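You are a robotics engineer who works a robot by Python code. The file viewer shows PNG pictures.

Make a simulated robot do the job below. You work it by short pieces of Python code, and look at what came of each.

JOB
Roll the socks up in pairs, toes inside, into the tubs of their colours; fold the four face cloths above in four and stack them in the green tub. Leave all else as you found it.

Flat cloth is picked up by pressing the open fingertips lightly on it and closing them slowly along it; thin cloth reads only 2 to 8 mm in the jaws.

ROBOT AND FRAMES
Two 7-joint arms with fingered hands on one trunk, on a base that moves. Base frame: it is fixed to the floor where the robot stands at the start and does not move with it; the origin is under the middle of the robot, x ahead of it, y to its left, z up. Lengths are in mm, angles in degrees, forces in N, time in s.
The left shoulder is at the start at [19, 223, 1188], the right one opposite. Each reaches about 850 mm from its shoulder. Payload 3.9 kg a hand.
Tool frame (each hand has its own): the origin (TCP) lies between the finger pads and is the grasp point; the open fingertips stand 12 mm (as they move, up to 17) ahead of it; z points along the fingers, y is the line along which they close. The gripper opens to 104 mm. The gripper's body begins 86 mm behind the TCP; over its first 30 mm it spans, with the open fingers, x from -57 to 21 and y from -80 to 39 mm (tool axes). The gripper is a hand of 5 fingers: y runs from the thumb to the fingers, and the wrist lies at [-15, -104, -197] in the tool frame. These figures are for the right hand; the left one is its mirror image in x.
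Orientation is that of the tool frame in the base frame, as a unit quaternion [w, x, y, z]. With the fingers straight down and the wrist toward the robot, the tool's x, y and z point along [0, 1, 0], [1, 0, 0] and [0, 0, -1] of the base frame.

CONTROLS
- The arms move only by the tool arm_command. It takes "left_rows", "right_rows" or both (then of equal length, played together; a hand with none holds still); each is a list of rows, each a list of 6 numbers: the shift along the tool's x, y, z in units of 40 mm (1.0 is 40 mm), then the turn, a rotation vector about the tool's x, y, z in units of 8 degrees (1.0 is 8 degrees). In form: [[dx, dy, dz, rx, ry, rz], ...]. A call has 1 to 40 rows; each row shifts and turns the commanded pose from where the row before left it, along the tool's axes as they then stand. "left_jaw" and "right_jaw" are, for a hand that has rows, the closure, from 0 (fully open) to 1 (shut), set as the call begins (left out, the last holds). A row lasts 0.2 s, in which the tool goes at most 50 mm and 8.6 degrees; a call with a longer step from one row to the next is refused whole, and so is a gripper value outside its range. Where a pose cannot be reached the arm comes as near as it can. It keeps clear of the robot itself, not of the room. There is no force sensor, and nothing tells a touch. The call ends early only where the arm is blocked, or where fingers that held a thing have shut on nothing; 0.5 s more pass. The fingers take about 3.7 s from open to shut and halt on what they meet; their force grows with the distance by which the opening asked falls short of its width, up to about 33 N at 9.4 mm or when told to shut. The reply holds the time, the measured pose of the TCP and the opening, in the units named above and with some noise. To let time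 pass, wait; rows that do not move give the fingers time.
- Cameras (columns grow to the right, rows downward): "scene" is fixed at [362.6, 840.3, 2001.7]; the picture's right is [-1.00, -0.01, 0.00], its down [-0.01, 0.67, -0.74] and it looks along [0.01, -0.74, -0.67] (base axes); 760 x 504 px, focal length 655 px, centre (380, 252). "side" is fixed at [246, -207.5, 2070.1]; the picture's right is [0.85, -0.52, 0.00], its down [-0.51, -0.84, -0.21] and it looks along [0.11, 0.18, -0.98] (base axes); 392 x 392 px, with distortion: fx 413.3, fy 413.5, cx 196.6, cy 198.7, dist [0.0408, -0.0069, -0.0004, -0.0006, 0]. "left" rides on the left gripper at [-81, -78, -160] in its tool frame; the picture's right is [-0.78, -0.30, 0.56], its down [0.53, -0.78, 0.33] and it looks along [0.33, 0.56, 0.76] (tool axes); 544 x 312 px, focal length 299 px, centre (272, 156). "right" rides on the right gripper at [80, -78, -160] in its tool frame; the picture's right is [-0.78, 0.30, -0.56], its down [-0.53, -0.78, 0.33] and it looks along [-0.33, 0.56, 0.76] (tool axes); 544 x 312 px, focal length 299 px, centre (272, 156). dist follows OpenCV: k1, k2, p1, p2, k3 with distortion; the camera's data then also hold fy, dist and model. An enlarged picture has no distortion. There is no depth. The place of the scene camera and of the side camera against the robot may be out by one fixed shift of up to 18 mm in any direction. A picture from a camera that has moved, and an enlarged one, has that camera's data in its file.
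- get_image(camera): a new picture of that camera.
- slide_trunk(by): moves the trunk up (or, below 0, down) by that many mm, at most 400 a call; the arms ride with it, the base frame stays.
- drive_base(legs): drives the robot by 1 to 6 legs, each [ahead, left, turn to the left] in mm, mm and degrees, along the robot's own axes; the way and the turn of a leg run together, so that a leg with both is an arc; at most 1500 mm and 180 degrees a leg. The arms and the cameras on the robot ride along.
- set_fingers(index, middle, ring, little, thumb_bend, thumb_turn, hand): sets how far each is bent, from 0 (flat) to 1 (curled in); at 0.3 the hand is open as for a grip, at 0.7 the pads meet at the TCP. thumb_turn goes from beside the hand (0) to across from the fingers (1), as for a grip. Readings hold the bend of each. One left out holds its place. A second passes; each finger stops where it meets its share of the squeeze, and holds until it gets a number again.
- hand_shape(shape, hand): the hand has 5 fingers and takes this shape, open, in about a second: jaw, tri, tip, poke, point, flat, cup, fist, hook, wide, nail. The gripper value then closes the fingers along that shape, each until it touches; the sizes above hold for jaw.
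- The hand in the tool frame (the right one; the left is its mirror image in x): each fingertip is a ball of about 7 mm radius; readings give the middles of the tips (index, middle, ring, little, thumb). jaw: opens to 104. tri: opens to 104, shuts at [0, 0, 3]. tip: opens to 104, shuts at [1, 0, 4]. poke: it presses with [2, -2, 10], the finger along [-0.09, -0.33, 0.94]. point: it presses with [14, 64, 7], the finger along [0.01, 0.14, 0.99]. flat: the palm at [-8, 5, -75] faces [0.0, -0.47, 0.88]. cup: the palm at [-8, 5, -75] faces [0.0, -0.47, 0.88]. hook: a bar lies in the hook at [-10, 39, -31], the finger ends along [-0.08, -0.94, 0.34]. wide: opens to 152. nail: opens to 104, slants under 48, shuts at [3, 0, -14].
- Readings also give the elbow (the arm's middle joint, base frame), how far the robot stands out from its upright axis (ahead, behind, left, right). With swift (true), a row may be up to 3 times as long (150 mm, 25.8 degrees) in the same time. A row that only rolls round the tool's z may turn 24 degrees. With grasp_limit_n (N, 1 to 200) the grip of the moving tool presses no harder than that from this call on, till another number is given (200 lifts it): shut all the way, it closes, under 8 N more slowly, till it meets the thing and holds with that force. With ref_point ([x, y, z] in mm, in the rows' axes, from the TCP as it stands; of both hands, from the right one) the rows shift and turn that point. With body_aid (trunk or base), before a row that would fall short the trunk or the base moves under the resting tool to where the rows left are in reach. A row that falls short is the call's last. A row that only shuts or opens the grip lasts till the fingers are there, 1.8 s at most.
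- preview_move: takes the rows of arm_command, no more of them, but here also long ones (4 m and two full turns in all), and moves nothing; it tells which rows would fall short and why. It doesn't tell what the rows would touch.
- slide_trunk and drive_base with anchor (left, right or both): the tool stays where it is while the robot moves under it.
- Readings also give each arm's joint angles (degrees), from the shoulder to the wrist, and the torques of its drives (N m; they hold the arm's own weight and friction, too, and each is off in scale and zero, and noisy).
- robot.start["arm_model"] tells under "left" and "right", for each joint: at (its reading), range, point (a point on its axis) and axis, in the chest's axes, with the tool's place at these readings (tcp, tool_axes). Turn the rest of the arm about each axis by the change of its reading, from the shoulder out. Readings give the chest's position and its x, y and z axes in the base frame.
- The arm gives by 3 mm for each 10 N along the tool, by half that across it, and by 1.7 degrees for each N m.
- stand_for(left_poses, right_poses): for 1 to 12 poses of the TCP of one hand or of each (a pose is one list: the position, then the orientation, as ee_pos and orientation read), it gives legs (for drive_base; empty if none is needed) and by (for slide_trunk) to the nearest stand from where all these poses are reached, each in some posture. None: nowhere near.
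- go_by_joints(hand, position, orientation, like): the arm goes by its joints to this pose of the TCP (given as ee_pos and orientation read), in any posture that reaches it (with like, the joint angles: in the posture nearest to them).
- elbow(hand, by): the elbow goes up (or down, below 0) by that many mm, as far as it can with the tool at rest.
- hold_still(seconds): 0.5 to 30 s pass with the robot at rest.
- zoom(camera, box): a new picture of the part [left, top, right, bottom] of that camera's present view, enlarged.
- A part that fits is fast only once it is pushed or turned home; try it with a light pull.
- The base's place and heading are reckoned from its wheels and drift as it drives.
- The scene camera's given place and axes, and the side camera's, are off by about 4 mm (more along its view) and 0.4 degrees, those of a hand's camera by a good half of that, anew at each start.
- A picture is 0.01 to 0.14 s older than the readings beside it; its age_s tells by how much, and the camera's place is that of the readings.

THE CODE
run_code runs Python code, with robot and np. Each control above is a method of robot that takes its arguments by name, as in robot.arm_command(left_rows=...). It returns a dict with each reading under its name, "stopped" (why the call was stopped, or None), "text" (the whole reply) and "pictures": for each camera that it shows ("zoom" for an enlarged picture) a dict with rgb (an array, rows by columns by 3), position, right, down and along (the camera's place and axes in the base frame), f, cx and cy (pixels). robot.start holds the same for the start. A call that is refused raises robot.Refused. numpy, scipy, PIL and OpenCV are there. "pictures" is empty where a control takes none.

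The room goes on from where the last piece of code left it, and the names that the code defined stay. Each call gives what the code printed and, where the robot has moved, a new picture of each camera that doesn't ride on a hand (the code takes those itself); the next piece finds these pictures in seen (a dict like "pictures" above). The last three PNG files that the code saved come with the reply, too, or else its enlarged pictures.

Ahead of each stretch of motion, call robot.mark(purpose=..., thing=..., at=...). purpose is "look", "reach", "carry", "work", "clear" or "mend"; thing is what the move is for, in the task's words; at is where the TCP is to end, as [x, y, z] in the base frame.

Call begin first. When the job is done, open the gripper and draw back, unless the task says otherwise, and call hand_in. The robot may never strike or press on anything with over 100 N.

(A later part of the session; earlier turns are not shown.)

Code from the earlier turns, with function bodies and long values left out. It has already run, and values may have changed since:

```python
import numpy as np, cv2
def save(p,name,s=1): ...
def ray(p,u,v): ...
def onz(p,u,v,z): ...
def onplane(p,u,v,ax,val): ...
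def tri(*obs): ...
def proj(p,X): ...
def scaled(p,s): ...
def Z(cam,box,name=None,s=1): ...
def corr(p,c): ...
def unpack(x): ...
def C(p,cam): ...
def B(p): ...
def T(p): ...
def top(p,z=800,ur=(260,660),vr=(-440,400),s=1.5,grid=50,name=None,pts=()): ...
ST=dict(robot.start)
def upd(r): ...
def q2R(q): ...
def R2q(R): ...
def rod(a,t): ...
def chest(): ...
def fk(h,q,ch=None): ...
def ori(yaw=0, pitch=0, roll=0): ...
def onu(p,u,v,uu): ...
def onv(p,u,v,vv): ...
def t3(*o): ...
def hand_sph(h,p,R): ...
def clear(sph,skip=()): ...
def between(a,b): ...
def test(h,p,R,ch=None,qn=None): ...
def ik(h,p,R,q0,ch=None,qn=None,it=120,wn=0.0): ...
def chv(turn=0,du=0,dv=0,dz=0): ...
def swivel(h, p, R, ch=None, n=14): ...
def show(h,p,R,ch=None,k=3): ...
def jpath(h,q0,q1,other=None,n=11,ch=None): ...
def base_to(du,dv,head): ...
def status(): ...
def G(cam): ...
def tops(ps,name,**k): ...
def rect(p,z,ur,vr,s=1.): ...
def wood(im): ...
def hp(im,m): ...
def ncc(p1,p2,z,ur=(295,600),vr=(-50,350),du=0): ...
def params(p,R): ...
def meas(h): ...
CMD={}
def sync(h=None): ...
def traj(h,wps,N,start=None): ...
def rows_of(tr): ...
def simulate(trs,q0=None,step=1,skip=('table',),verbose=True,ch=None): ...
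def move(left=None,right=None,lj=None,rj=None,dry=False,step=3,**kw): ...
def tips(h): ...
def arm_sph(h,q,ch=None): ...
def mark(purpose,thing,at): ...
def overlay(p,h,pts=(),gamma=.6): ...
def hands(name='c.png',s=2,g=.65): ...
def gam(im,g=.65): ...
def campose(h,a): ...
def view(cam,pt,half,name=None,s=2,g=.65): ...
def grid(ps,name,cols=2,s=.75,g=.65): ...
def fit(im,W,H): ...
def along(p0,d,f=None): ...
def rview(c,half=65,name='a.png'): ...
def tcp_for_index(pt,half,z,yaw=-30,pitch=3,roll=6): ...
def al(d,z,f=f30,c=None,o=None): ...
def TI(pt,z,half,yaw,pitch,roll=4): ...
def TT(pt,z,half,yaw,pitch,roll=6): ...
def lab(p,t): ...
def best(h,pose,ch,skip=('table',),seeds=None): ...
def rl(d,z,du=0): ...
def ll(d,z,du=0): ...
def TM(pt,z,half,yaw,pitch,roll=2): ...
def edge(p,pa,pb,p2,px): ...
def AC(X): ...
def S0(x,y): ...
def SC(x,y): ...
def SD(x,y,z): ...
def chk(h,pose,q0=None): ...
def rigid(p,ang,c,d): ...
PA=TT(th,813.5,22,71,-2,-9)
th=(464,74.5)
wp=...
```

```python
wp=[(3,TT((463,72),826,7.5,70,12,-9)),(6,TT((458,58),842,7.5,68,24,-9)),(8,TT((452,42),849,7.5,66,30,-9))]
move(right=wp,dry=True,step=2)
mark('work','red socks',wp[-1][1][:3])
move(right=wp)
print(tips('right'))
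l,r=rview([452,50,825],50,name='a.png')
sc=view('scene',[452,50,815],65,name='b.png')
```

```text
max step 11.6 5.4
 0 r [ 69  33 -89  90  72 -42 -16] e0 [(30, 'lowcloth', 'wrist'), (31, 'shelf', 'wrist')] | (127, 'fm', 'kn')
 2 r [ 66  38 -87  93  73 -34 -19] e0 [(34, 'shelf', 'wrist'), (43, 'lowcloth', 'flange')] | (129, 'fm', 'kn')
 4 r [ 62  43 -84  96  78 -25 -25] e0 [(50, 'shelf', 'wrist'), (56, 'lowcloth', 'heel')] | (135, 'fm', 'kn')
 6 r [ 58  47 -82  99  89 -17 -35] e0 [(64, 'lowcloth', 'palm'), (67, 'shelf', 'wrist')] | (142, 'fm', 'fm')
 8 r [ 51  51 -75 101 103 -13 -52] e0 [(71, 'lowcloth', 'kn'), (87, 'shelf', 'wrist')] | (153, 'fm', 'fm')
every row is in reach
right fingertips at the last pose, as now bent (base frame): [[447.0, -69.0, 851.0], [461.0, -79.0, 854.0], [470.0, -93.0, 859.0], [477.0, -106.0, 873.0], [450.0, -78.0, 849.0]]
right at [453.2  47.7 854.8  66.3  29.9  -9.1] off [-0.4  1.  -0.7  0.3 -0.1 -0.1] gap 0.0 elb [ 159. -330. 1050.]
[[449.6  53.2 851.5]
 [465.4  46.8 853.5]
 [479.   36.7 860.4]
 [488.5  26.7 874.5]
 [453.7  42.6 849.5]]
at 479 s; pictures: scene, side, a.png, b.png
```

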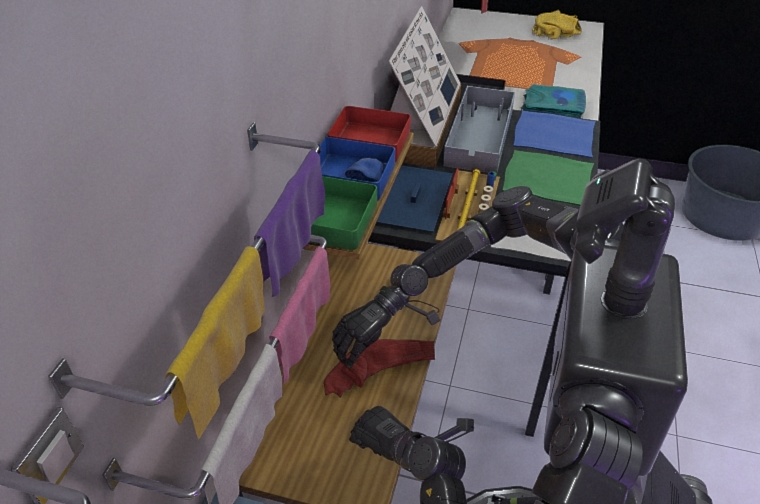

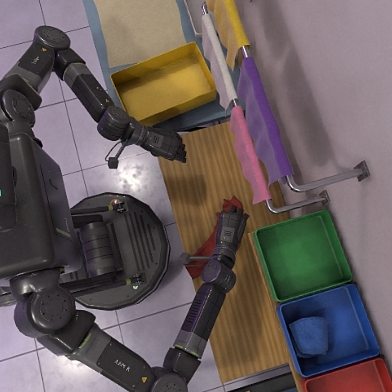

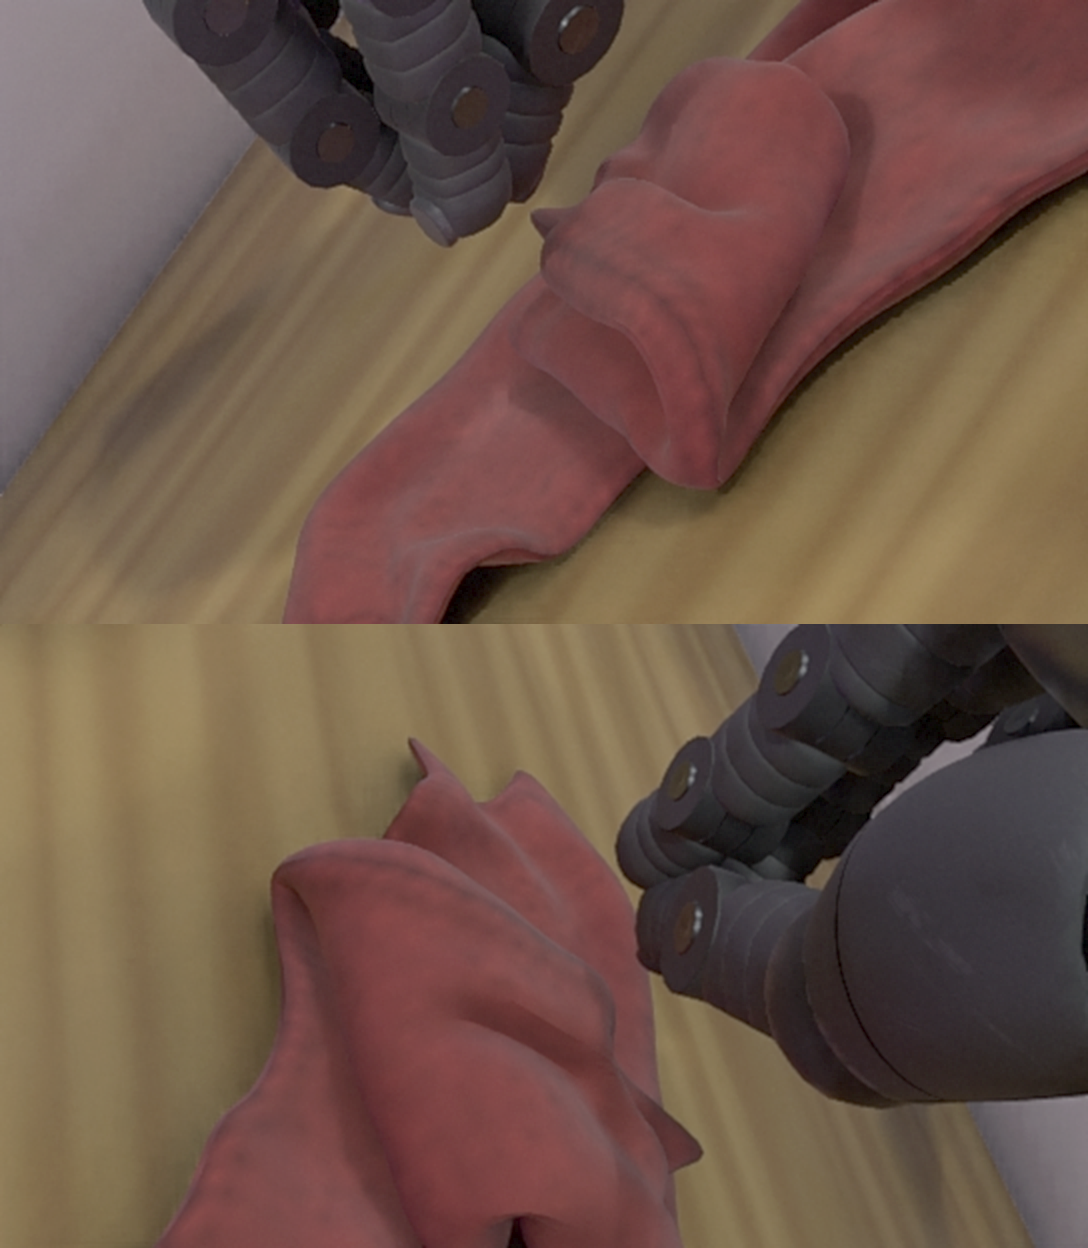

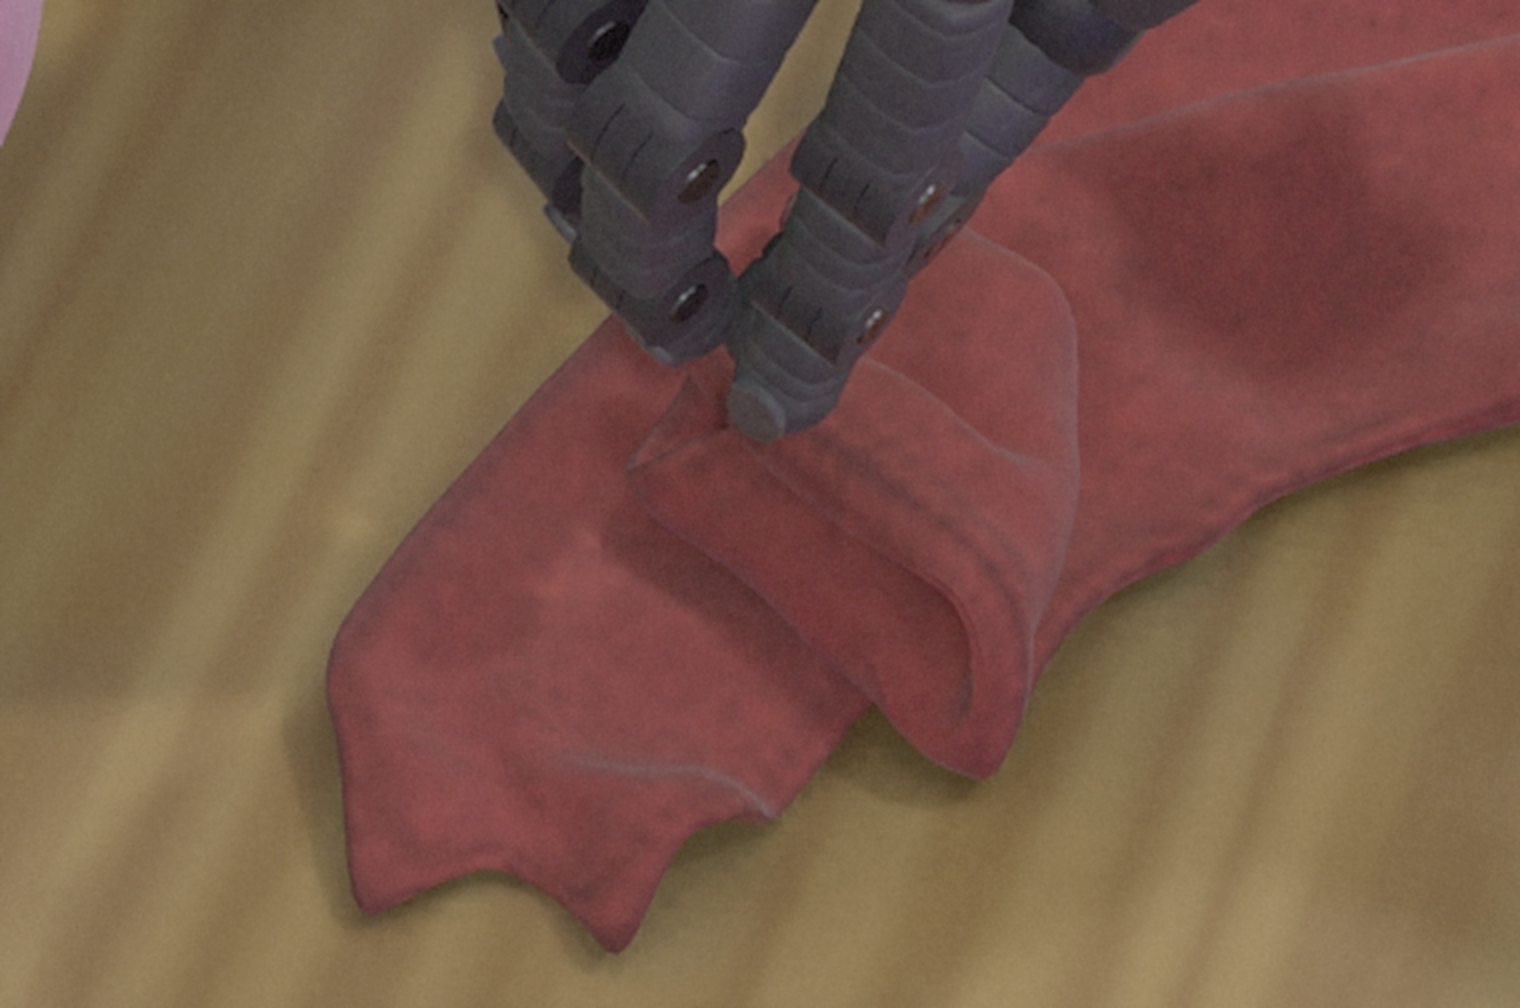

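```python
sd=view('side',[400,10,805],150,name='c.png')
sc=view('scene',[400,20,805],125,name='a.png')
tops([sd,sc],'b.png',z=806,ur=(270,520),vr=(-130,150),s=3.4,grid=20)
```

```text
at 481 s; pictures: c.png, a.png, b.png
```

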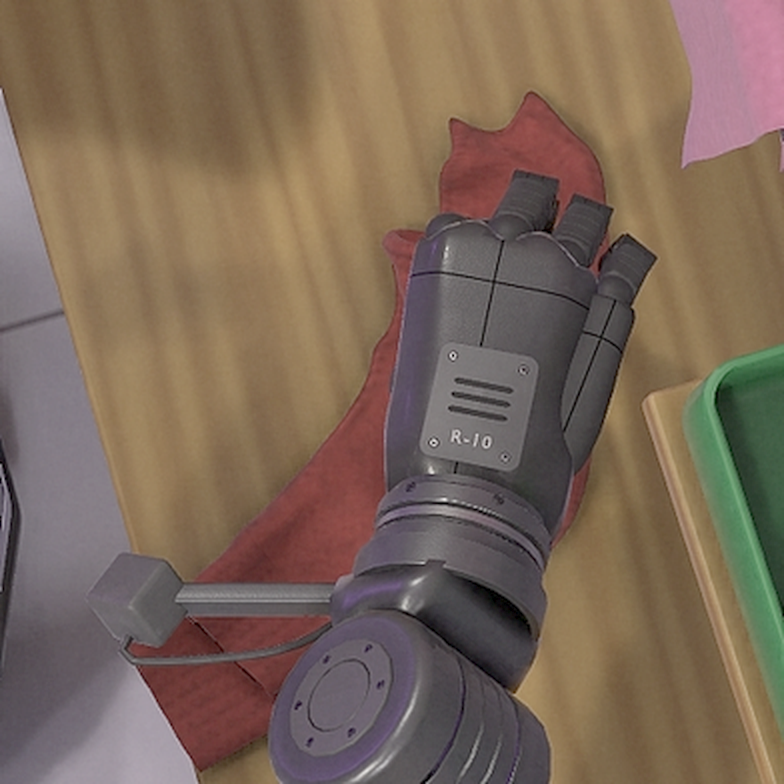

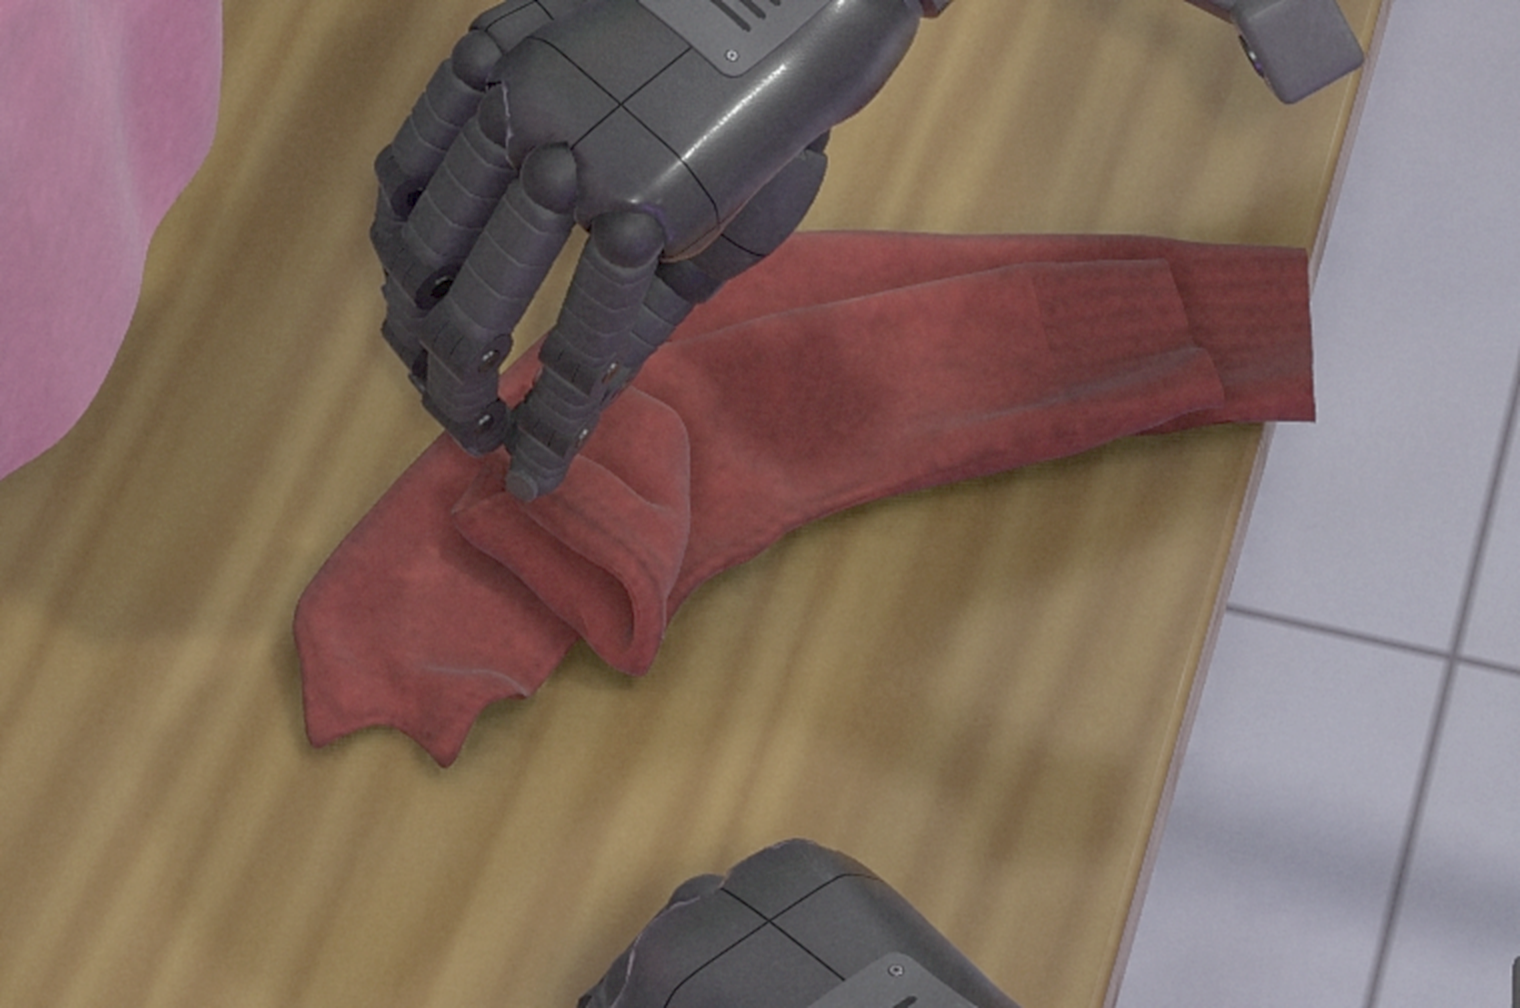

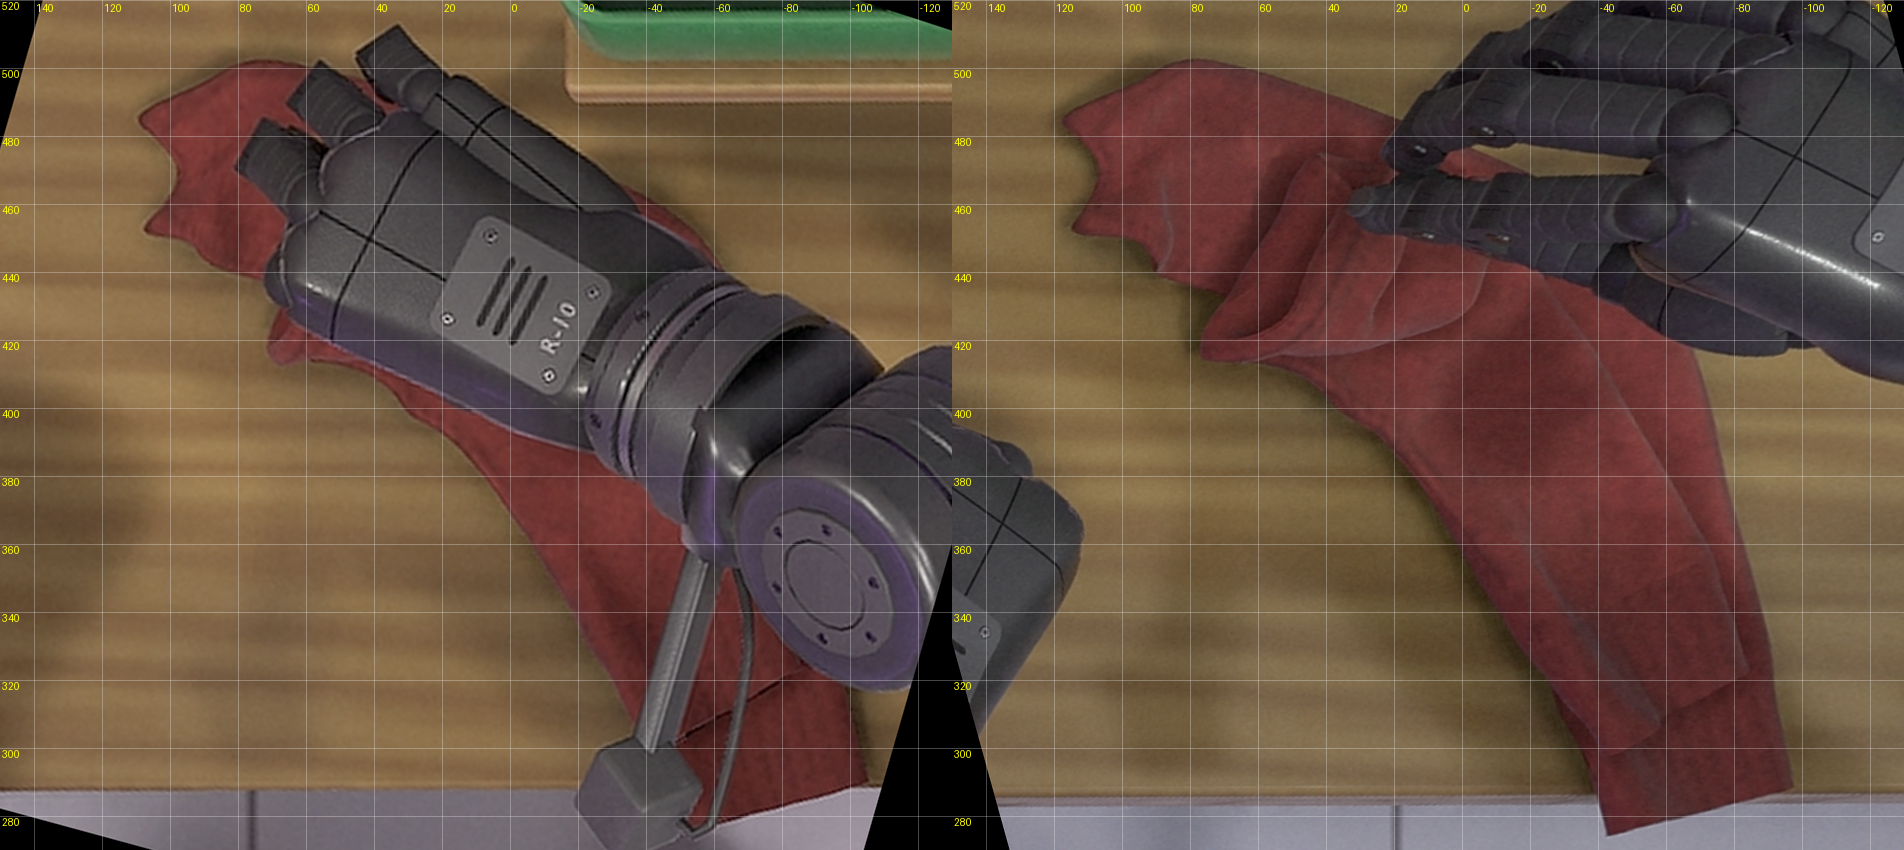

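```python
PR=TT((417,-24),814.5,7.5,42,18,-3);print(np.round(PR,1))
wr=[(4,[435,5,850,54,25,-6]),(7,[425,-16,830,45,20,-4]),(10,PR)]
PL=[462,75,872,-85,24,14]
wl=[(5,[395,185,890,-60,23,9]),(10,PL)]
move(left=wl,right=wr,dry=True,step=2)
CMD0=dict(CMD)
for P in ([458,25,826,-85,20,14],[458,25,826,-95,15,14],[470,95,815,-85,8,14]):
    q=chk('left',P)
    qr,_=ik('right',B(PR[:3]),ori(*PR[3:]),np.array(ST['right_joint angles'],float),None,it=100)
    print('   ',between(arm_sph('left',q),arm_sph('right',qr)))
```

```text
[421.5 -19.8 819.9  42.   18.   -3. ]
max step 33.9 6.3
 0 l [ 27  55 -56 138   9 -54  45] e0 [(95, 'tray', 'flange'), (109, 'lowcloth', 'lit')] | r [ 51  51 -76 101 102 -13 -51] e0 [(71, 'lowcloth', 'kn'), (87, 'shelf', 'wrist')] | (152, 'fm', 'fm')
 2 l [ 31  54 -58 135  15 -49  39] e0 [(92, 'tray', 'fore'), (99, 'lowcloth', 'lit')] | r [ 58  55 -85 104  82  -7 -25] e0 [(75, 'lowcloth', 'kn'), (94, 'shelf', 'wrist')] | (146, 'fm', 'fm')
 4 l [ 42  52 -65 126  29 -38  25] e0 [(80, 'lowcloth', 'lit'), (87, 'tray', 'fore')] | r [ 45  57 -70 109  56 -17  -1] e0 [(88, 'lowcloth', 'kn'), (106, 'shelf', 'heel')] | (129, 'fm', 'fm')
 6 l [ 54  46 -75 115  44 -29   9] e0 [(63, 'lowcloth', 'kn'), (88, 'tray', 'fore')] | r [ 37  57 -62 111  44 -24  11] e0 [(108, 'lowcloth', 'kn'), (117, 'shelf', 'heel')] | (105, 'fm', 'fm')
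 8 l [ 69  36 -91  99  72 -17 -17] e0 [(44, 'lowcloth', 'palm'), (97, 'tray', 'fore')] | r [ 34  56 -59 112  39 -28  16] e0 [(122, 'lowcloth', 'kn'), (125, 'shelf', 'flange')] | (60, 'fm', 'fm')
10 l [ 71  29 -93  89 100 -17 -46] e0 [(34, 'lowcloth', 'flange'), (100, 'tray', 'fore')] | r [ 33  55 -58 112  38 -30  17] e0 [(128, 'lowcloth', 'kn'), (128, 'shelf', 'wrist')] | (42, 'fm', 'fm')
every row is in reach
left fingertips at the last pose, as now bent (base frame): [[463.0, -69.0, 876.0], [466.0, -26.0, 913.0], [482.0, -21.0, 923.0], [493.0, -18.0, 931.0], [470.0, -32.0, 860.0]]
right fingertips at the last pose, as now bent (base frame): [[401.0, -122.0, 815.0], [411.0, -138.0, 817.0], [417.0, -153.0, 821.0], [422.0, -167.0, 835.0], [398.0, -134.0, 815.0]]
[458  25 826 -85  20  14] [  73   18 -103   81   90  -12  -33] e0 [(49, 'lowcloth', 'wrist'), (105, 'tray', 'fore'), (130, 'wall', 'lit')]
    (-4, 'fm', 'fm')
[458  25 826 -95  15  14] [ 67  16 -89  75 100 -31 -58] e0 [(18, 'lowcloth', 'wrist'), (91, 'tray', 'fore'), (131, 'wall', 'kn')]
    (-9, 'fm', 'fm')
[470  95 815 -85   8  14] [ 66  24 -87  83  79 -34 -34] e0 [(27, 'lowcloth', 'wrist'), (88, 'tray', 'fore'), (117, 'wall', 'lit')]
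    (25, 'fm', 'fm')
at 481 s; pictures: scene, side
```

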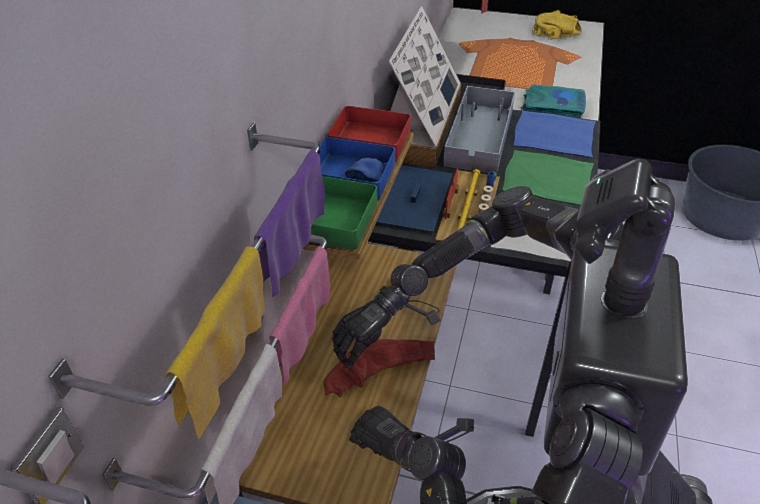

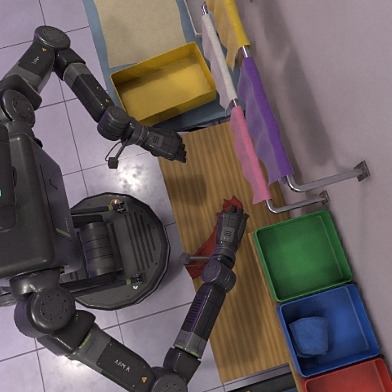

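```python
PR=TT((411,-26),814,7.5,42,17,-3)
wr=[(4,[432,3,850,54,23,-6]),(7,[420,-18,830,45,19,-4]),(10,PR)]
PL=[452,112,865,-80,18,15]
wl=[(5,[392,195,888,-57,21,10]),(10,PL)]
mark('mend','red socks',PL[:3])
move(left=wl,right=wr,lj=0.9)
print(tips('right'));print(tips('left'))
l,r=rview([450,30,818],50,name='a.png')
sc=view('scene',[450,25,815],55,name='b.png')
sd=view('side',[445,30,815],70,name='c.png')
```

```text
left at [451.5 113.  864.3 -79.9  17.7  14.7] off [-0.5  1.  -0.7  0.1 -0.3 -0.3] gap 10.3 elb [ 242.  525. 1066.]
right at [416.4 -20.9 818.5  42.3  17.4  -2.9] off [ 0.8  0.8 -0.7  0.3  0.4  0.1] gap 0.0 elb [  97. -350. 1024.]
[[414.3 -12.8 815. ]
 [426.9 -26.4 815.1]
 [435.3 -41.9 819.6]
 [443.1 -54.  833.3]
 [416.8 -22.7 814.8]]
[[454.4 100.8 864.5]
 [445.  129.6 909.1]
 [456.6 139.7 919.7]
 [466.3 144.8 927.3]
 [449.7 124.2 857.9]]
at 486 s; pictures: scene, side, a.png, b.png, c.png
```

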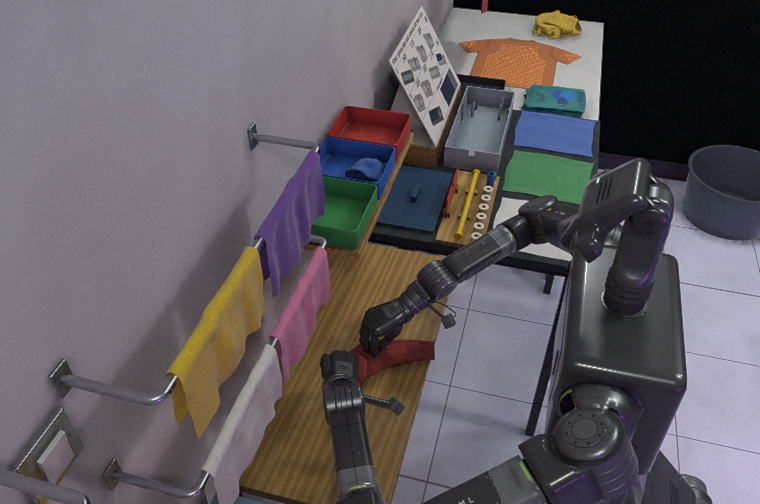

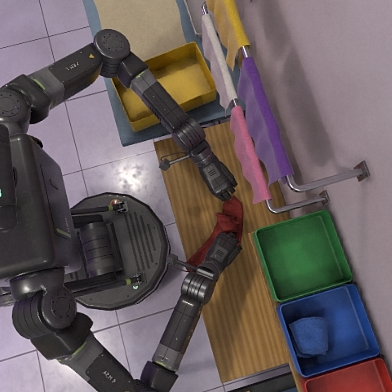

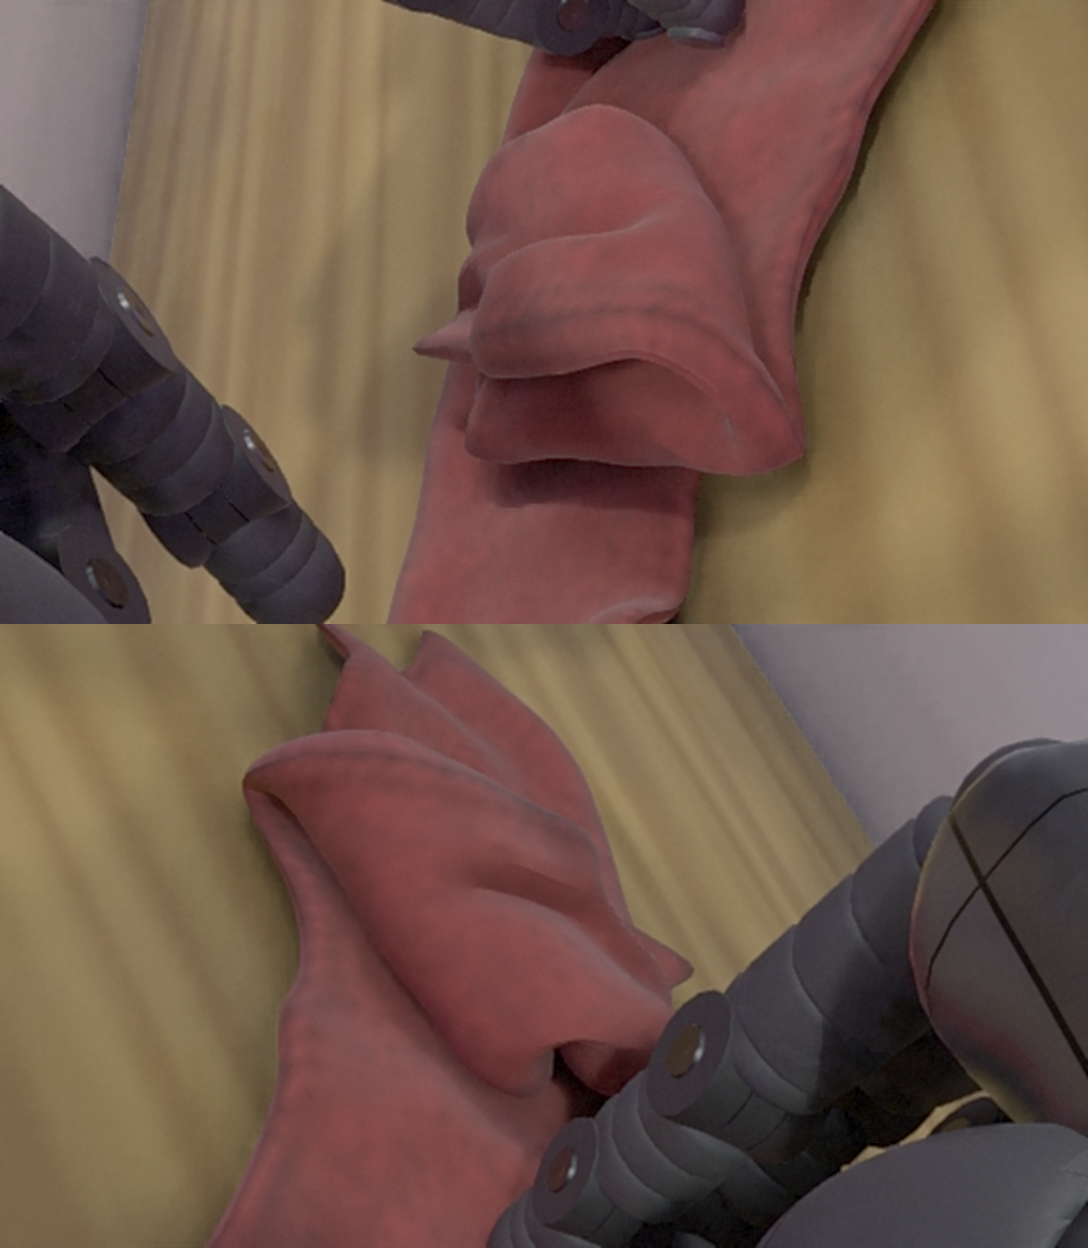

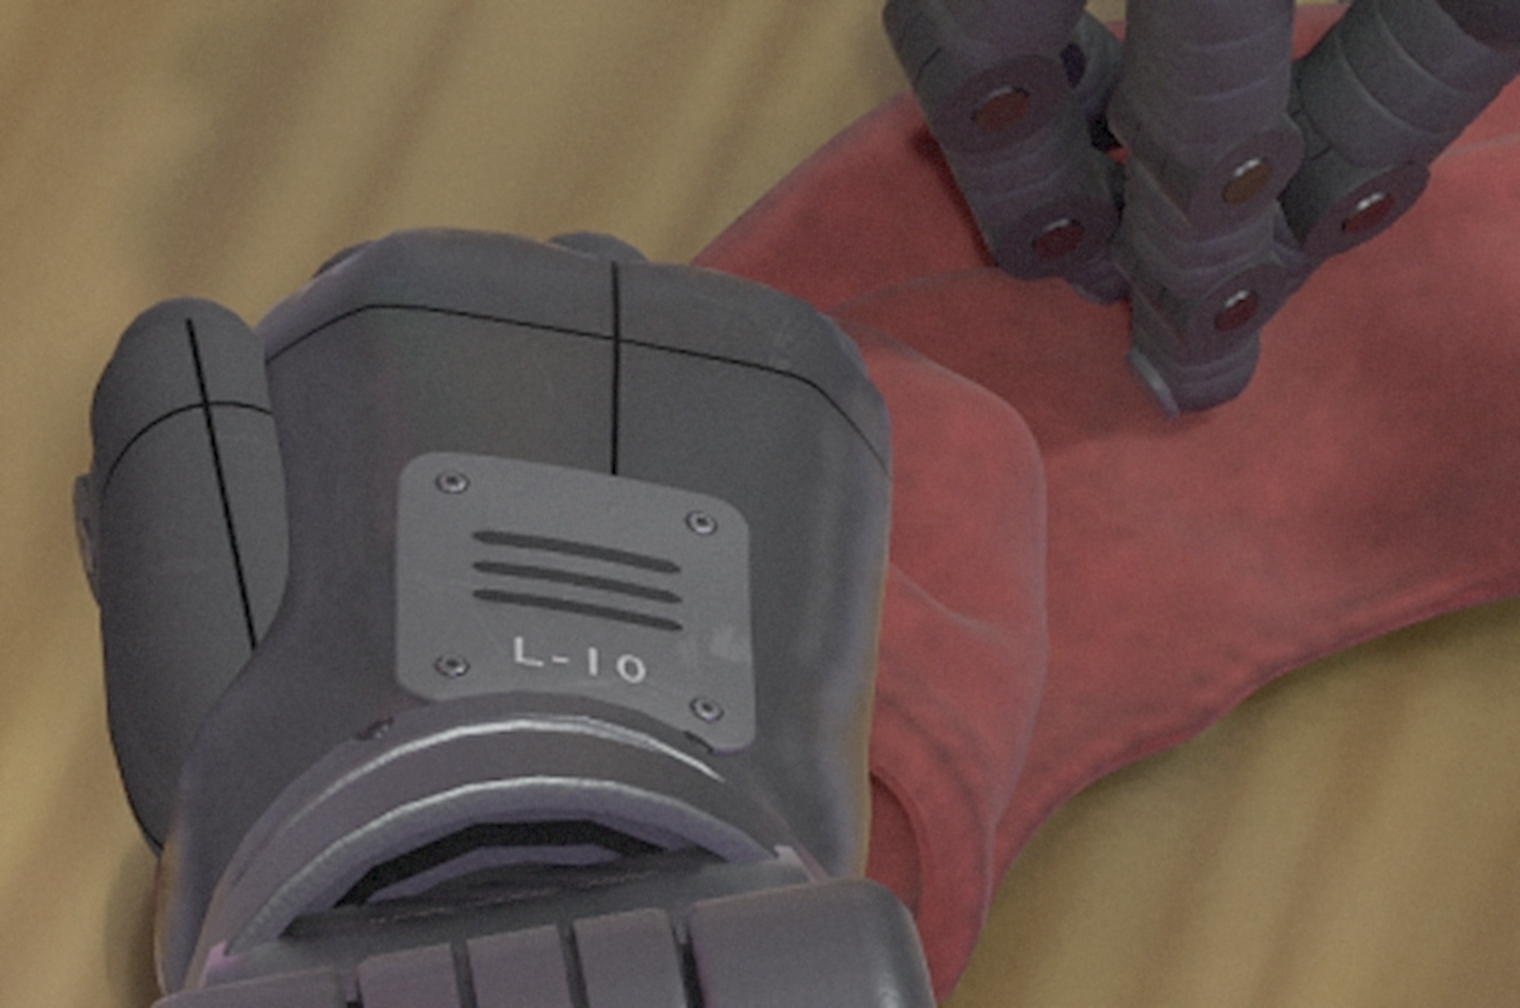

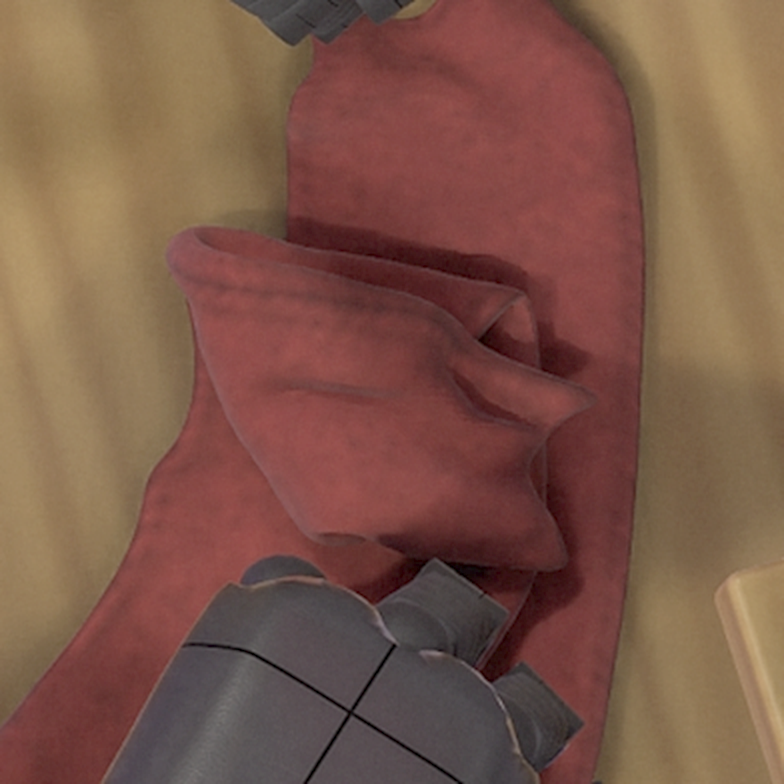

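```python
print('inner tip',t3((l,413,350),(sd,597,402)),t3((l,413,350),(r,693,970-624)))
print('corner',t3((l,478,368),(sd,470,335)))
print('edge peak',t3((l,635,357),(sd,330,275)))
print('kink',t3((l,803,455),(sd,168,255)),t3((l,803,455),(r,245,782-624)))
print('fold outer',t3((l,468,450),(sd,522,293)))
print('rear',t3((l,598,104),(sd,320,540)))
print('outer tip', T(onz(sd,567,568,812)),'notch',T(onz(sd,530,465,820)))
print('mid', T(onz(sd,450,430,826)))
```

```text
inner tip (array([479.,  19., 820.]), [0.8, 0.8]) (array([481.,  19., 820.]), [0.6, 0.6])
corner (array([460.,  37., 823.]), [0.6, 0.6])
edge peak (array([436.,  52., 820.]), [3.9, 3.9])
kink (array([415.,  69., 806.]), [1.9, 1.9]) (array([417.,  70., 806.]), [0.4, 0.4])
fold outer (array([472.,  42., 815.]), [0.3, 0.3])
rear (array([424.,   8., 830.]), [1.7, 1.7])
outer tip [465.34595383  -7.53095286 812.        ] notch [463.41526161  11.27300586 820.        ]
mid [450.74079057  20.58010047 826.        ]
at 486 s; pictures: none, as the robot has not moved
```

```python
PLp=[468,80,813,-82,6,15]
c=CMD['right'].copy()
wl=[(4,[464,87,830,-81,11,15]),(7,PLp),(16,PLp)]
wr=[(5,c),(7,c+[0,0,-2,0,0,0]),(16,c+[-20,-38,-2,-10,0,0])]
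move(left=wl,right=wr,dry=True,step=4)
mark('mend','red socks',list(wr[-1][1][:3]))
move(left=wl,right=wr)
print(tips('right'));print(tips('left'))
l,r=rview([435,0,815],70,name='a.png')
sc=view('scene',[390,-10,805],120,name='b.png')
sd=view('side',[410,0,805],120,name='c.png')
```

```text
max step 14.9 2.3
 0 l [ 66  34 -86  98  69 -26 -20] e0 [(44, 'lowcloth', 'palm'), (95, 'tray', 'fore')] | r [ 33  56 -58 113  37 -31  18] e0 [(130, 'lowcloth', 'kn'), (130, 'shelf', 'wrist')] | (58, 'fm', 'fm')
 4 l [ 67  25 -88  89  68 -30 -20] e0 [(44, 'lowcloth', 'wrist'), (92, 'tray', 'fore')] | r [ 33  56 -58 113  37 -31  18] e0 [(130, 'lowcloth', 'kn'), (130, 'shelf', 'wrist')] | (19, 'fm', 'fm')
 8 l [ 68  21 -90  84  68 -34 -21] e0 [(37, 'lowcloth', 'wrist'), (96, 'tray', 'fore')] | r [ 32  56 -58 113  37 -31  19] e0 [(132, 'shelf', 'wrist'), (133, 'lowcloth', 'kn')] | (17, 'fm', 'fm')
12 l [ 68  21 -90  84  68 -34 -21] e0 [(37, 'lowcloth', 'wrist'), (96, 'tray', 'fore')] | r [ 26  58 -53 117  28 -33  27] e0 [(142, 'shelf', 'heel'), (147, 'lowcloth', 'kn')] | (39, 'fm', 'fm')
16 l [ 68  21 -90  84  68 -34 -21] e0 [(37, 'lowcloth', 'wrist'), (96, 'tray', 'fore')] | r [ 20  60 -48 119  23 -34  33] e0 [(150, 'shelf', 'heel'), (153, 'rtable', 'elb')] | (57, 'fm', 'fm')
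every row is in reach
left fingertips at the last pose, as now bent (base frame): [[471.0, -58.0, 810.0], [471.0, -36.0, 860.0], [484.0, -34.0, 872.0], [494.0, -33.0, 881.0], [475.0, -33.0, 809.0]]
right fingertips at the last pose, as now bent (base frame): [[368.0, -154.0, 813.0], [373.0, -171.0, 814.0], [374.0, -188.0, 818.0], [376.0, -202.0, 831.0], [365.0, -164.0, 813.0]]
left at [467.7  80.4 814.2 -82.1   5.9  14.9] off [-0.3  0.4  1.2 -0.1 -0.1 -0.1] gap 10.8 elb [ 274.  460. 1064.]
right at [395.8 -59.5 816.2  32.2  17.   -2.9] off [ 0.3  0.2 -1.   0.2  0.   0.1] gap 0.0 elb [  57. -362. 1022.]
[[395.2 -51.1 812.7]
 [405.8 -66.4 814. ]
 [410.8 -83.5 817.3]
 [416.4 -96.7 831. ]
 [395.9 -61.4 812.5]]
[[470.1  68.3 811.8]
 [463.   87.7 861.6]
 [475.2  95.  873.7]
 [485.3  98.1 881.8]
 [466.1  92.6 810.3]]
at 493 s; pictures: scene, side, a.png, b.png, c.png
```

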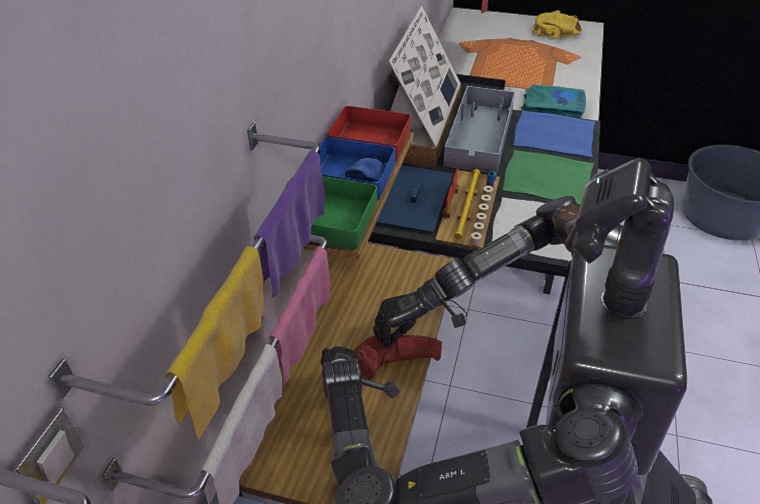

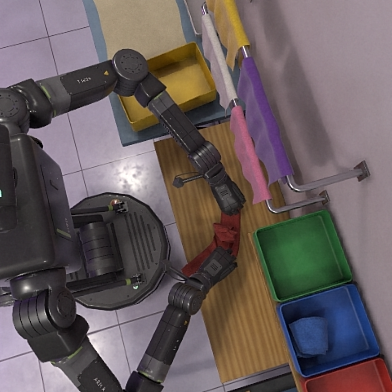

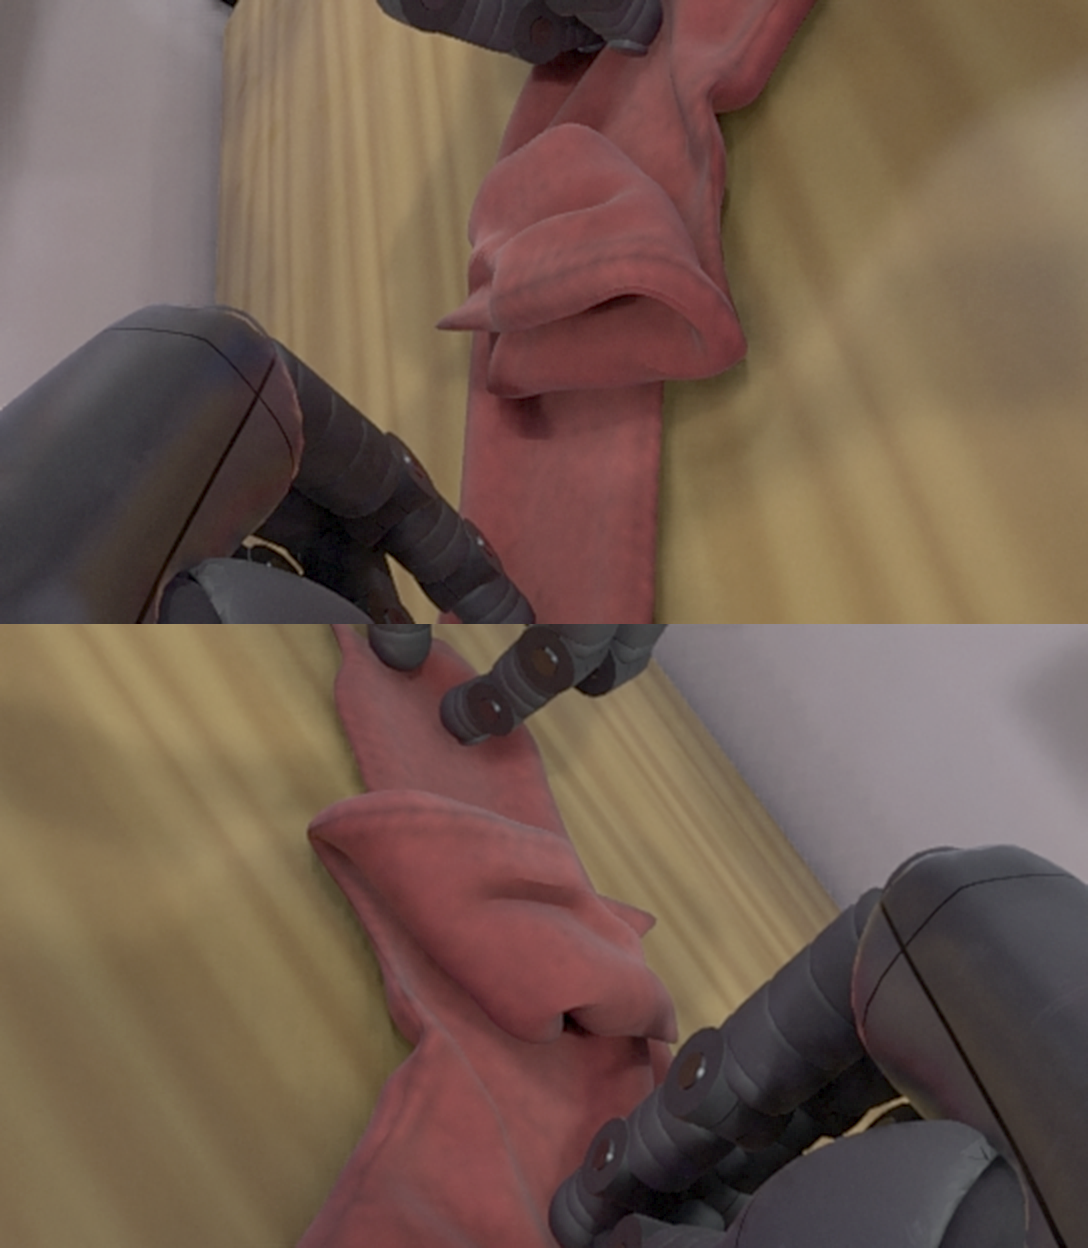

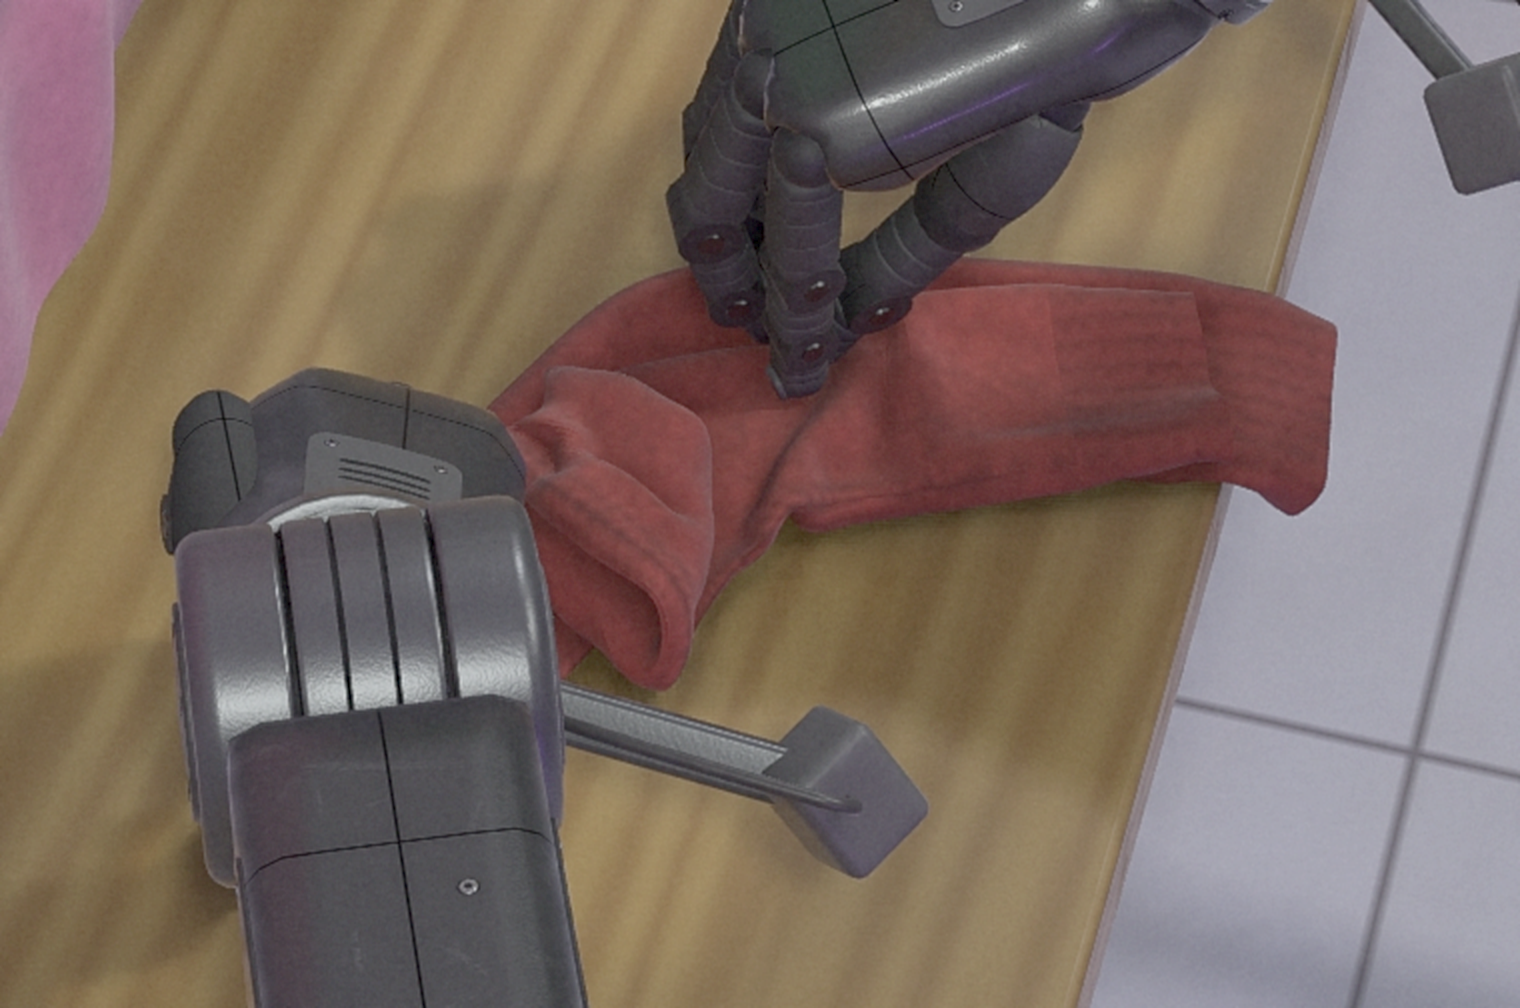

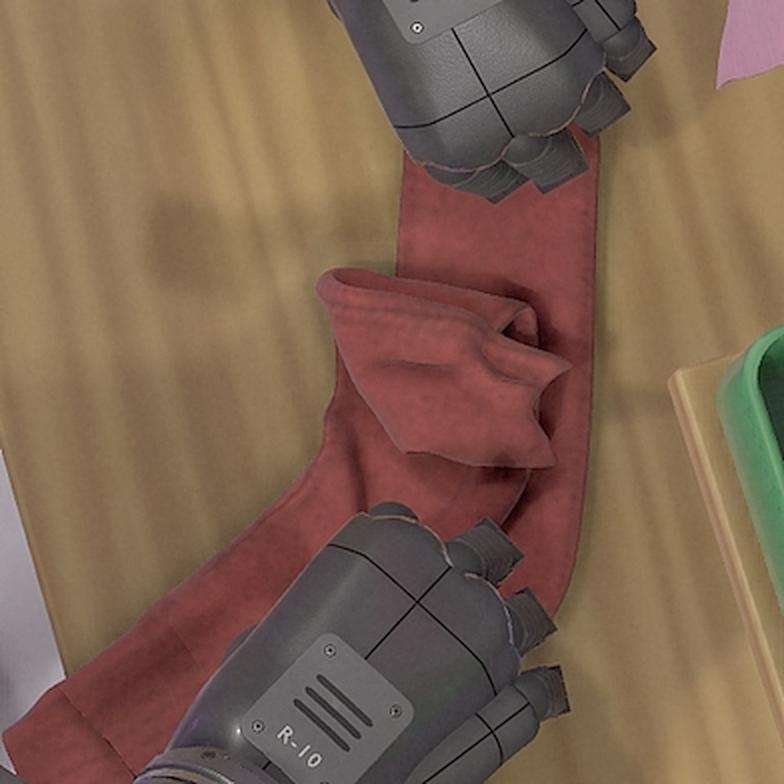

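```python
sd2=view('side',[380,-20,805],160)
tops([sd2,sc],'b.png',z=806,ur=(240,520),vr=(-150,130),s=3.2,grid=20)
print('inner tip',t3((l,437,326),(sd,571,366)),t3((l,437,326),(r,656,918-624)))
print('corner',t3((l,495,325),(sd,492,325)))
print('kink',t3((l,745,355),(sd,318,288)),t3((l,745,355),(r,307,830-624)))
print('fold outer',t3((l,490,385),(sd,528,303)))
print('rear',t3((l,575,124),(sd,405,452)))
print('outer tip',t3((sd,554,465),(r,676,1037-624)))
```

```text
inner tip (array([461.,  -8., 825.]), [0.5, 0.5]) (array([462.,  -8., 825.]), [0.7, 0.7])
corner (array([441.,  10., 827.]), [0.1, 0.1])
kink (array([398.,  39., 805.]), [2.4, 2.4]) (array([399.,  41., 806.]), [0.0, 0.0])
fold outer (array([454.,  14., 818.]), [0.6, 0.6])
rear (array([406., -19., 828.]), [1.1, 1.1])
outer tip (array([448., -35., 820.]), [0.3, 0.3])
at 493 s; pictures: b.png
```

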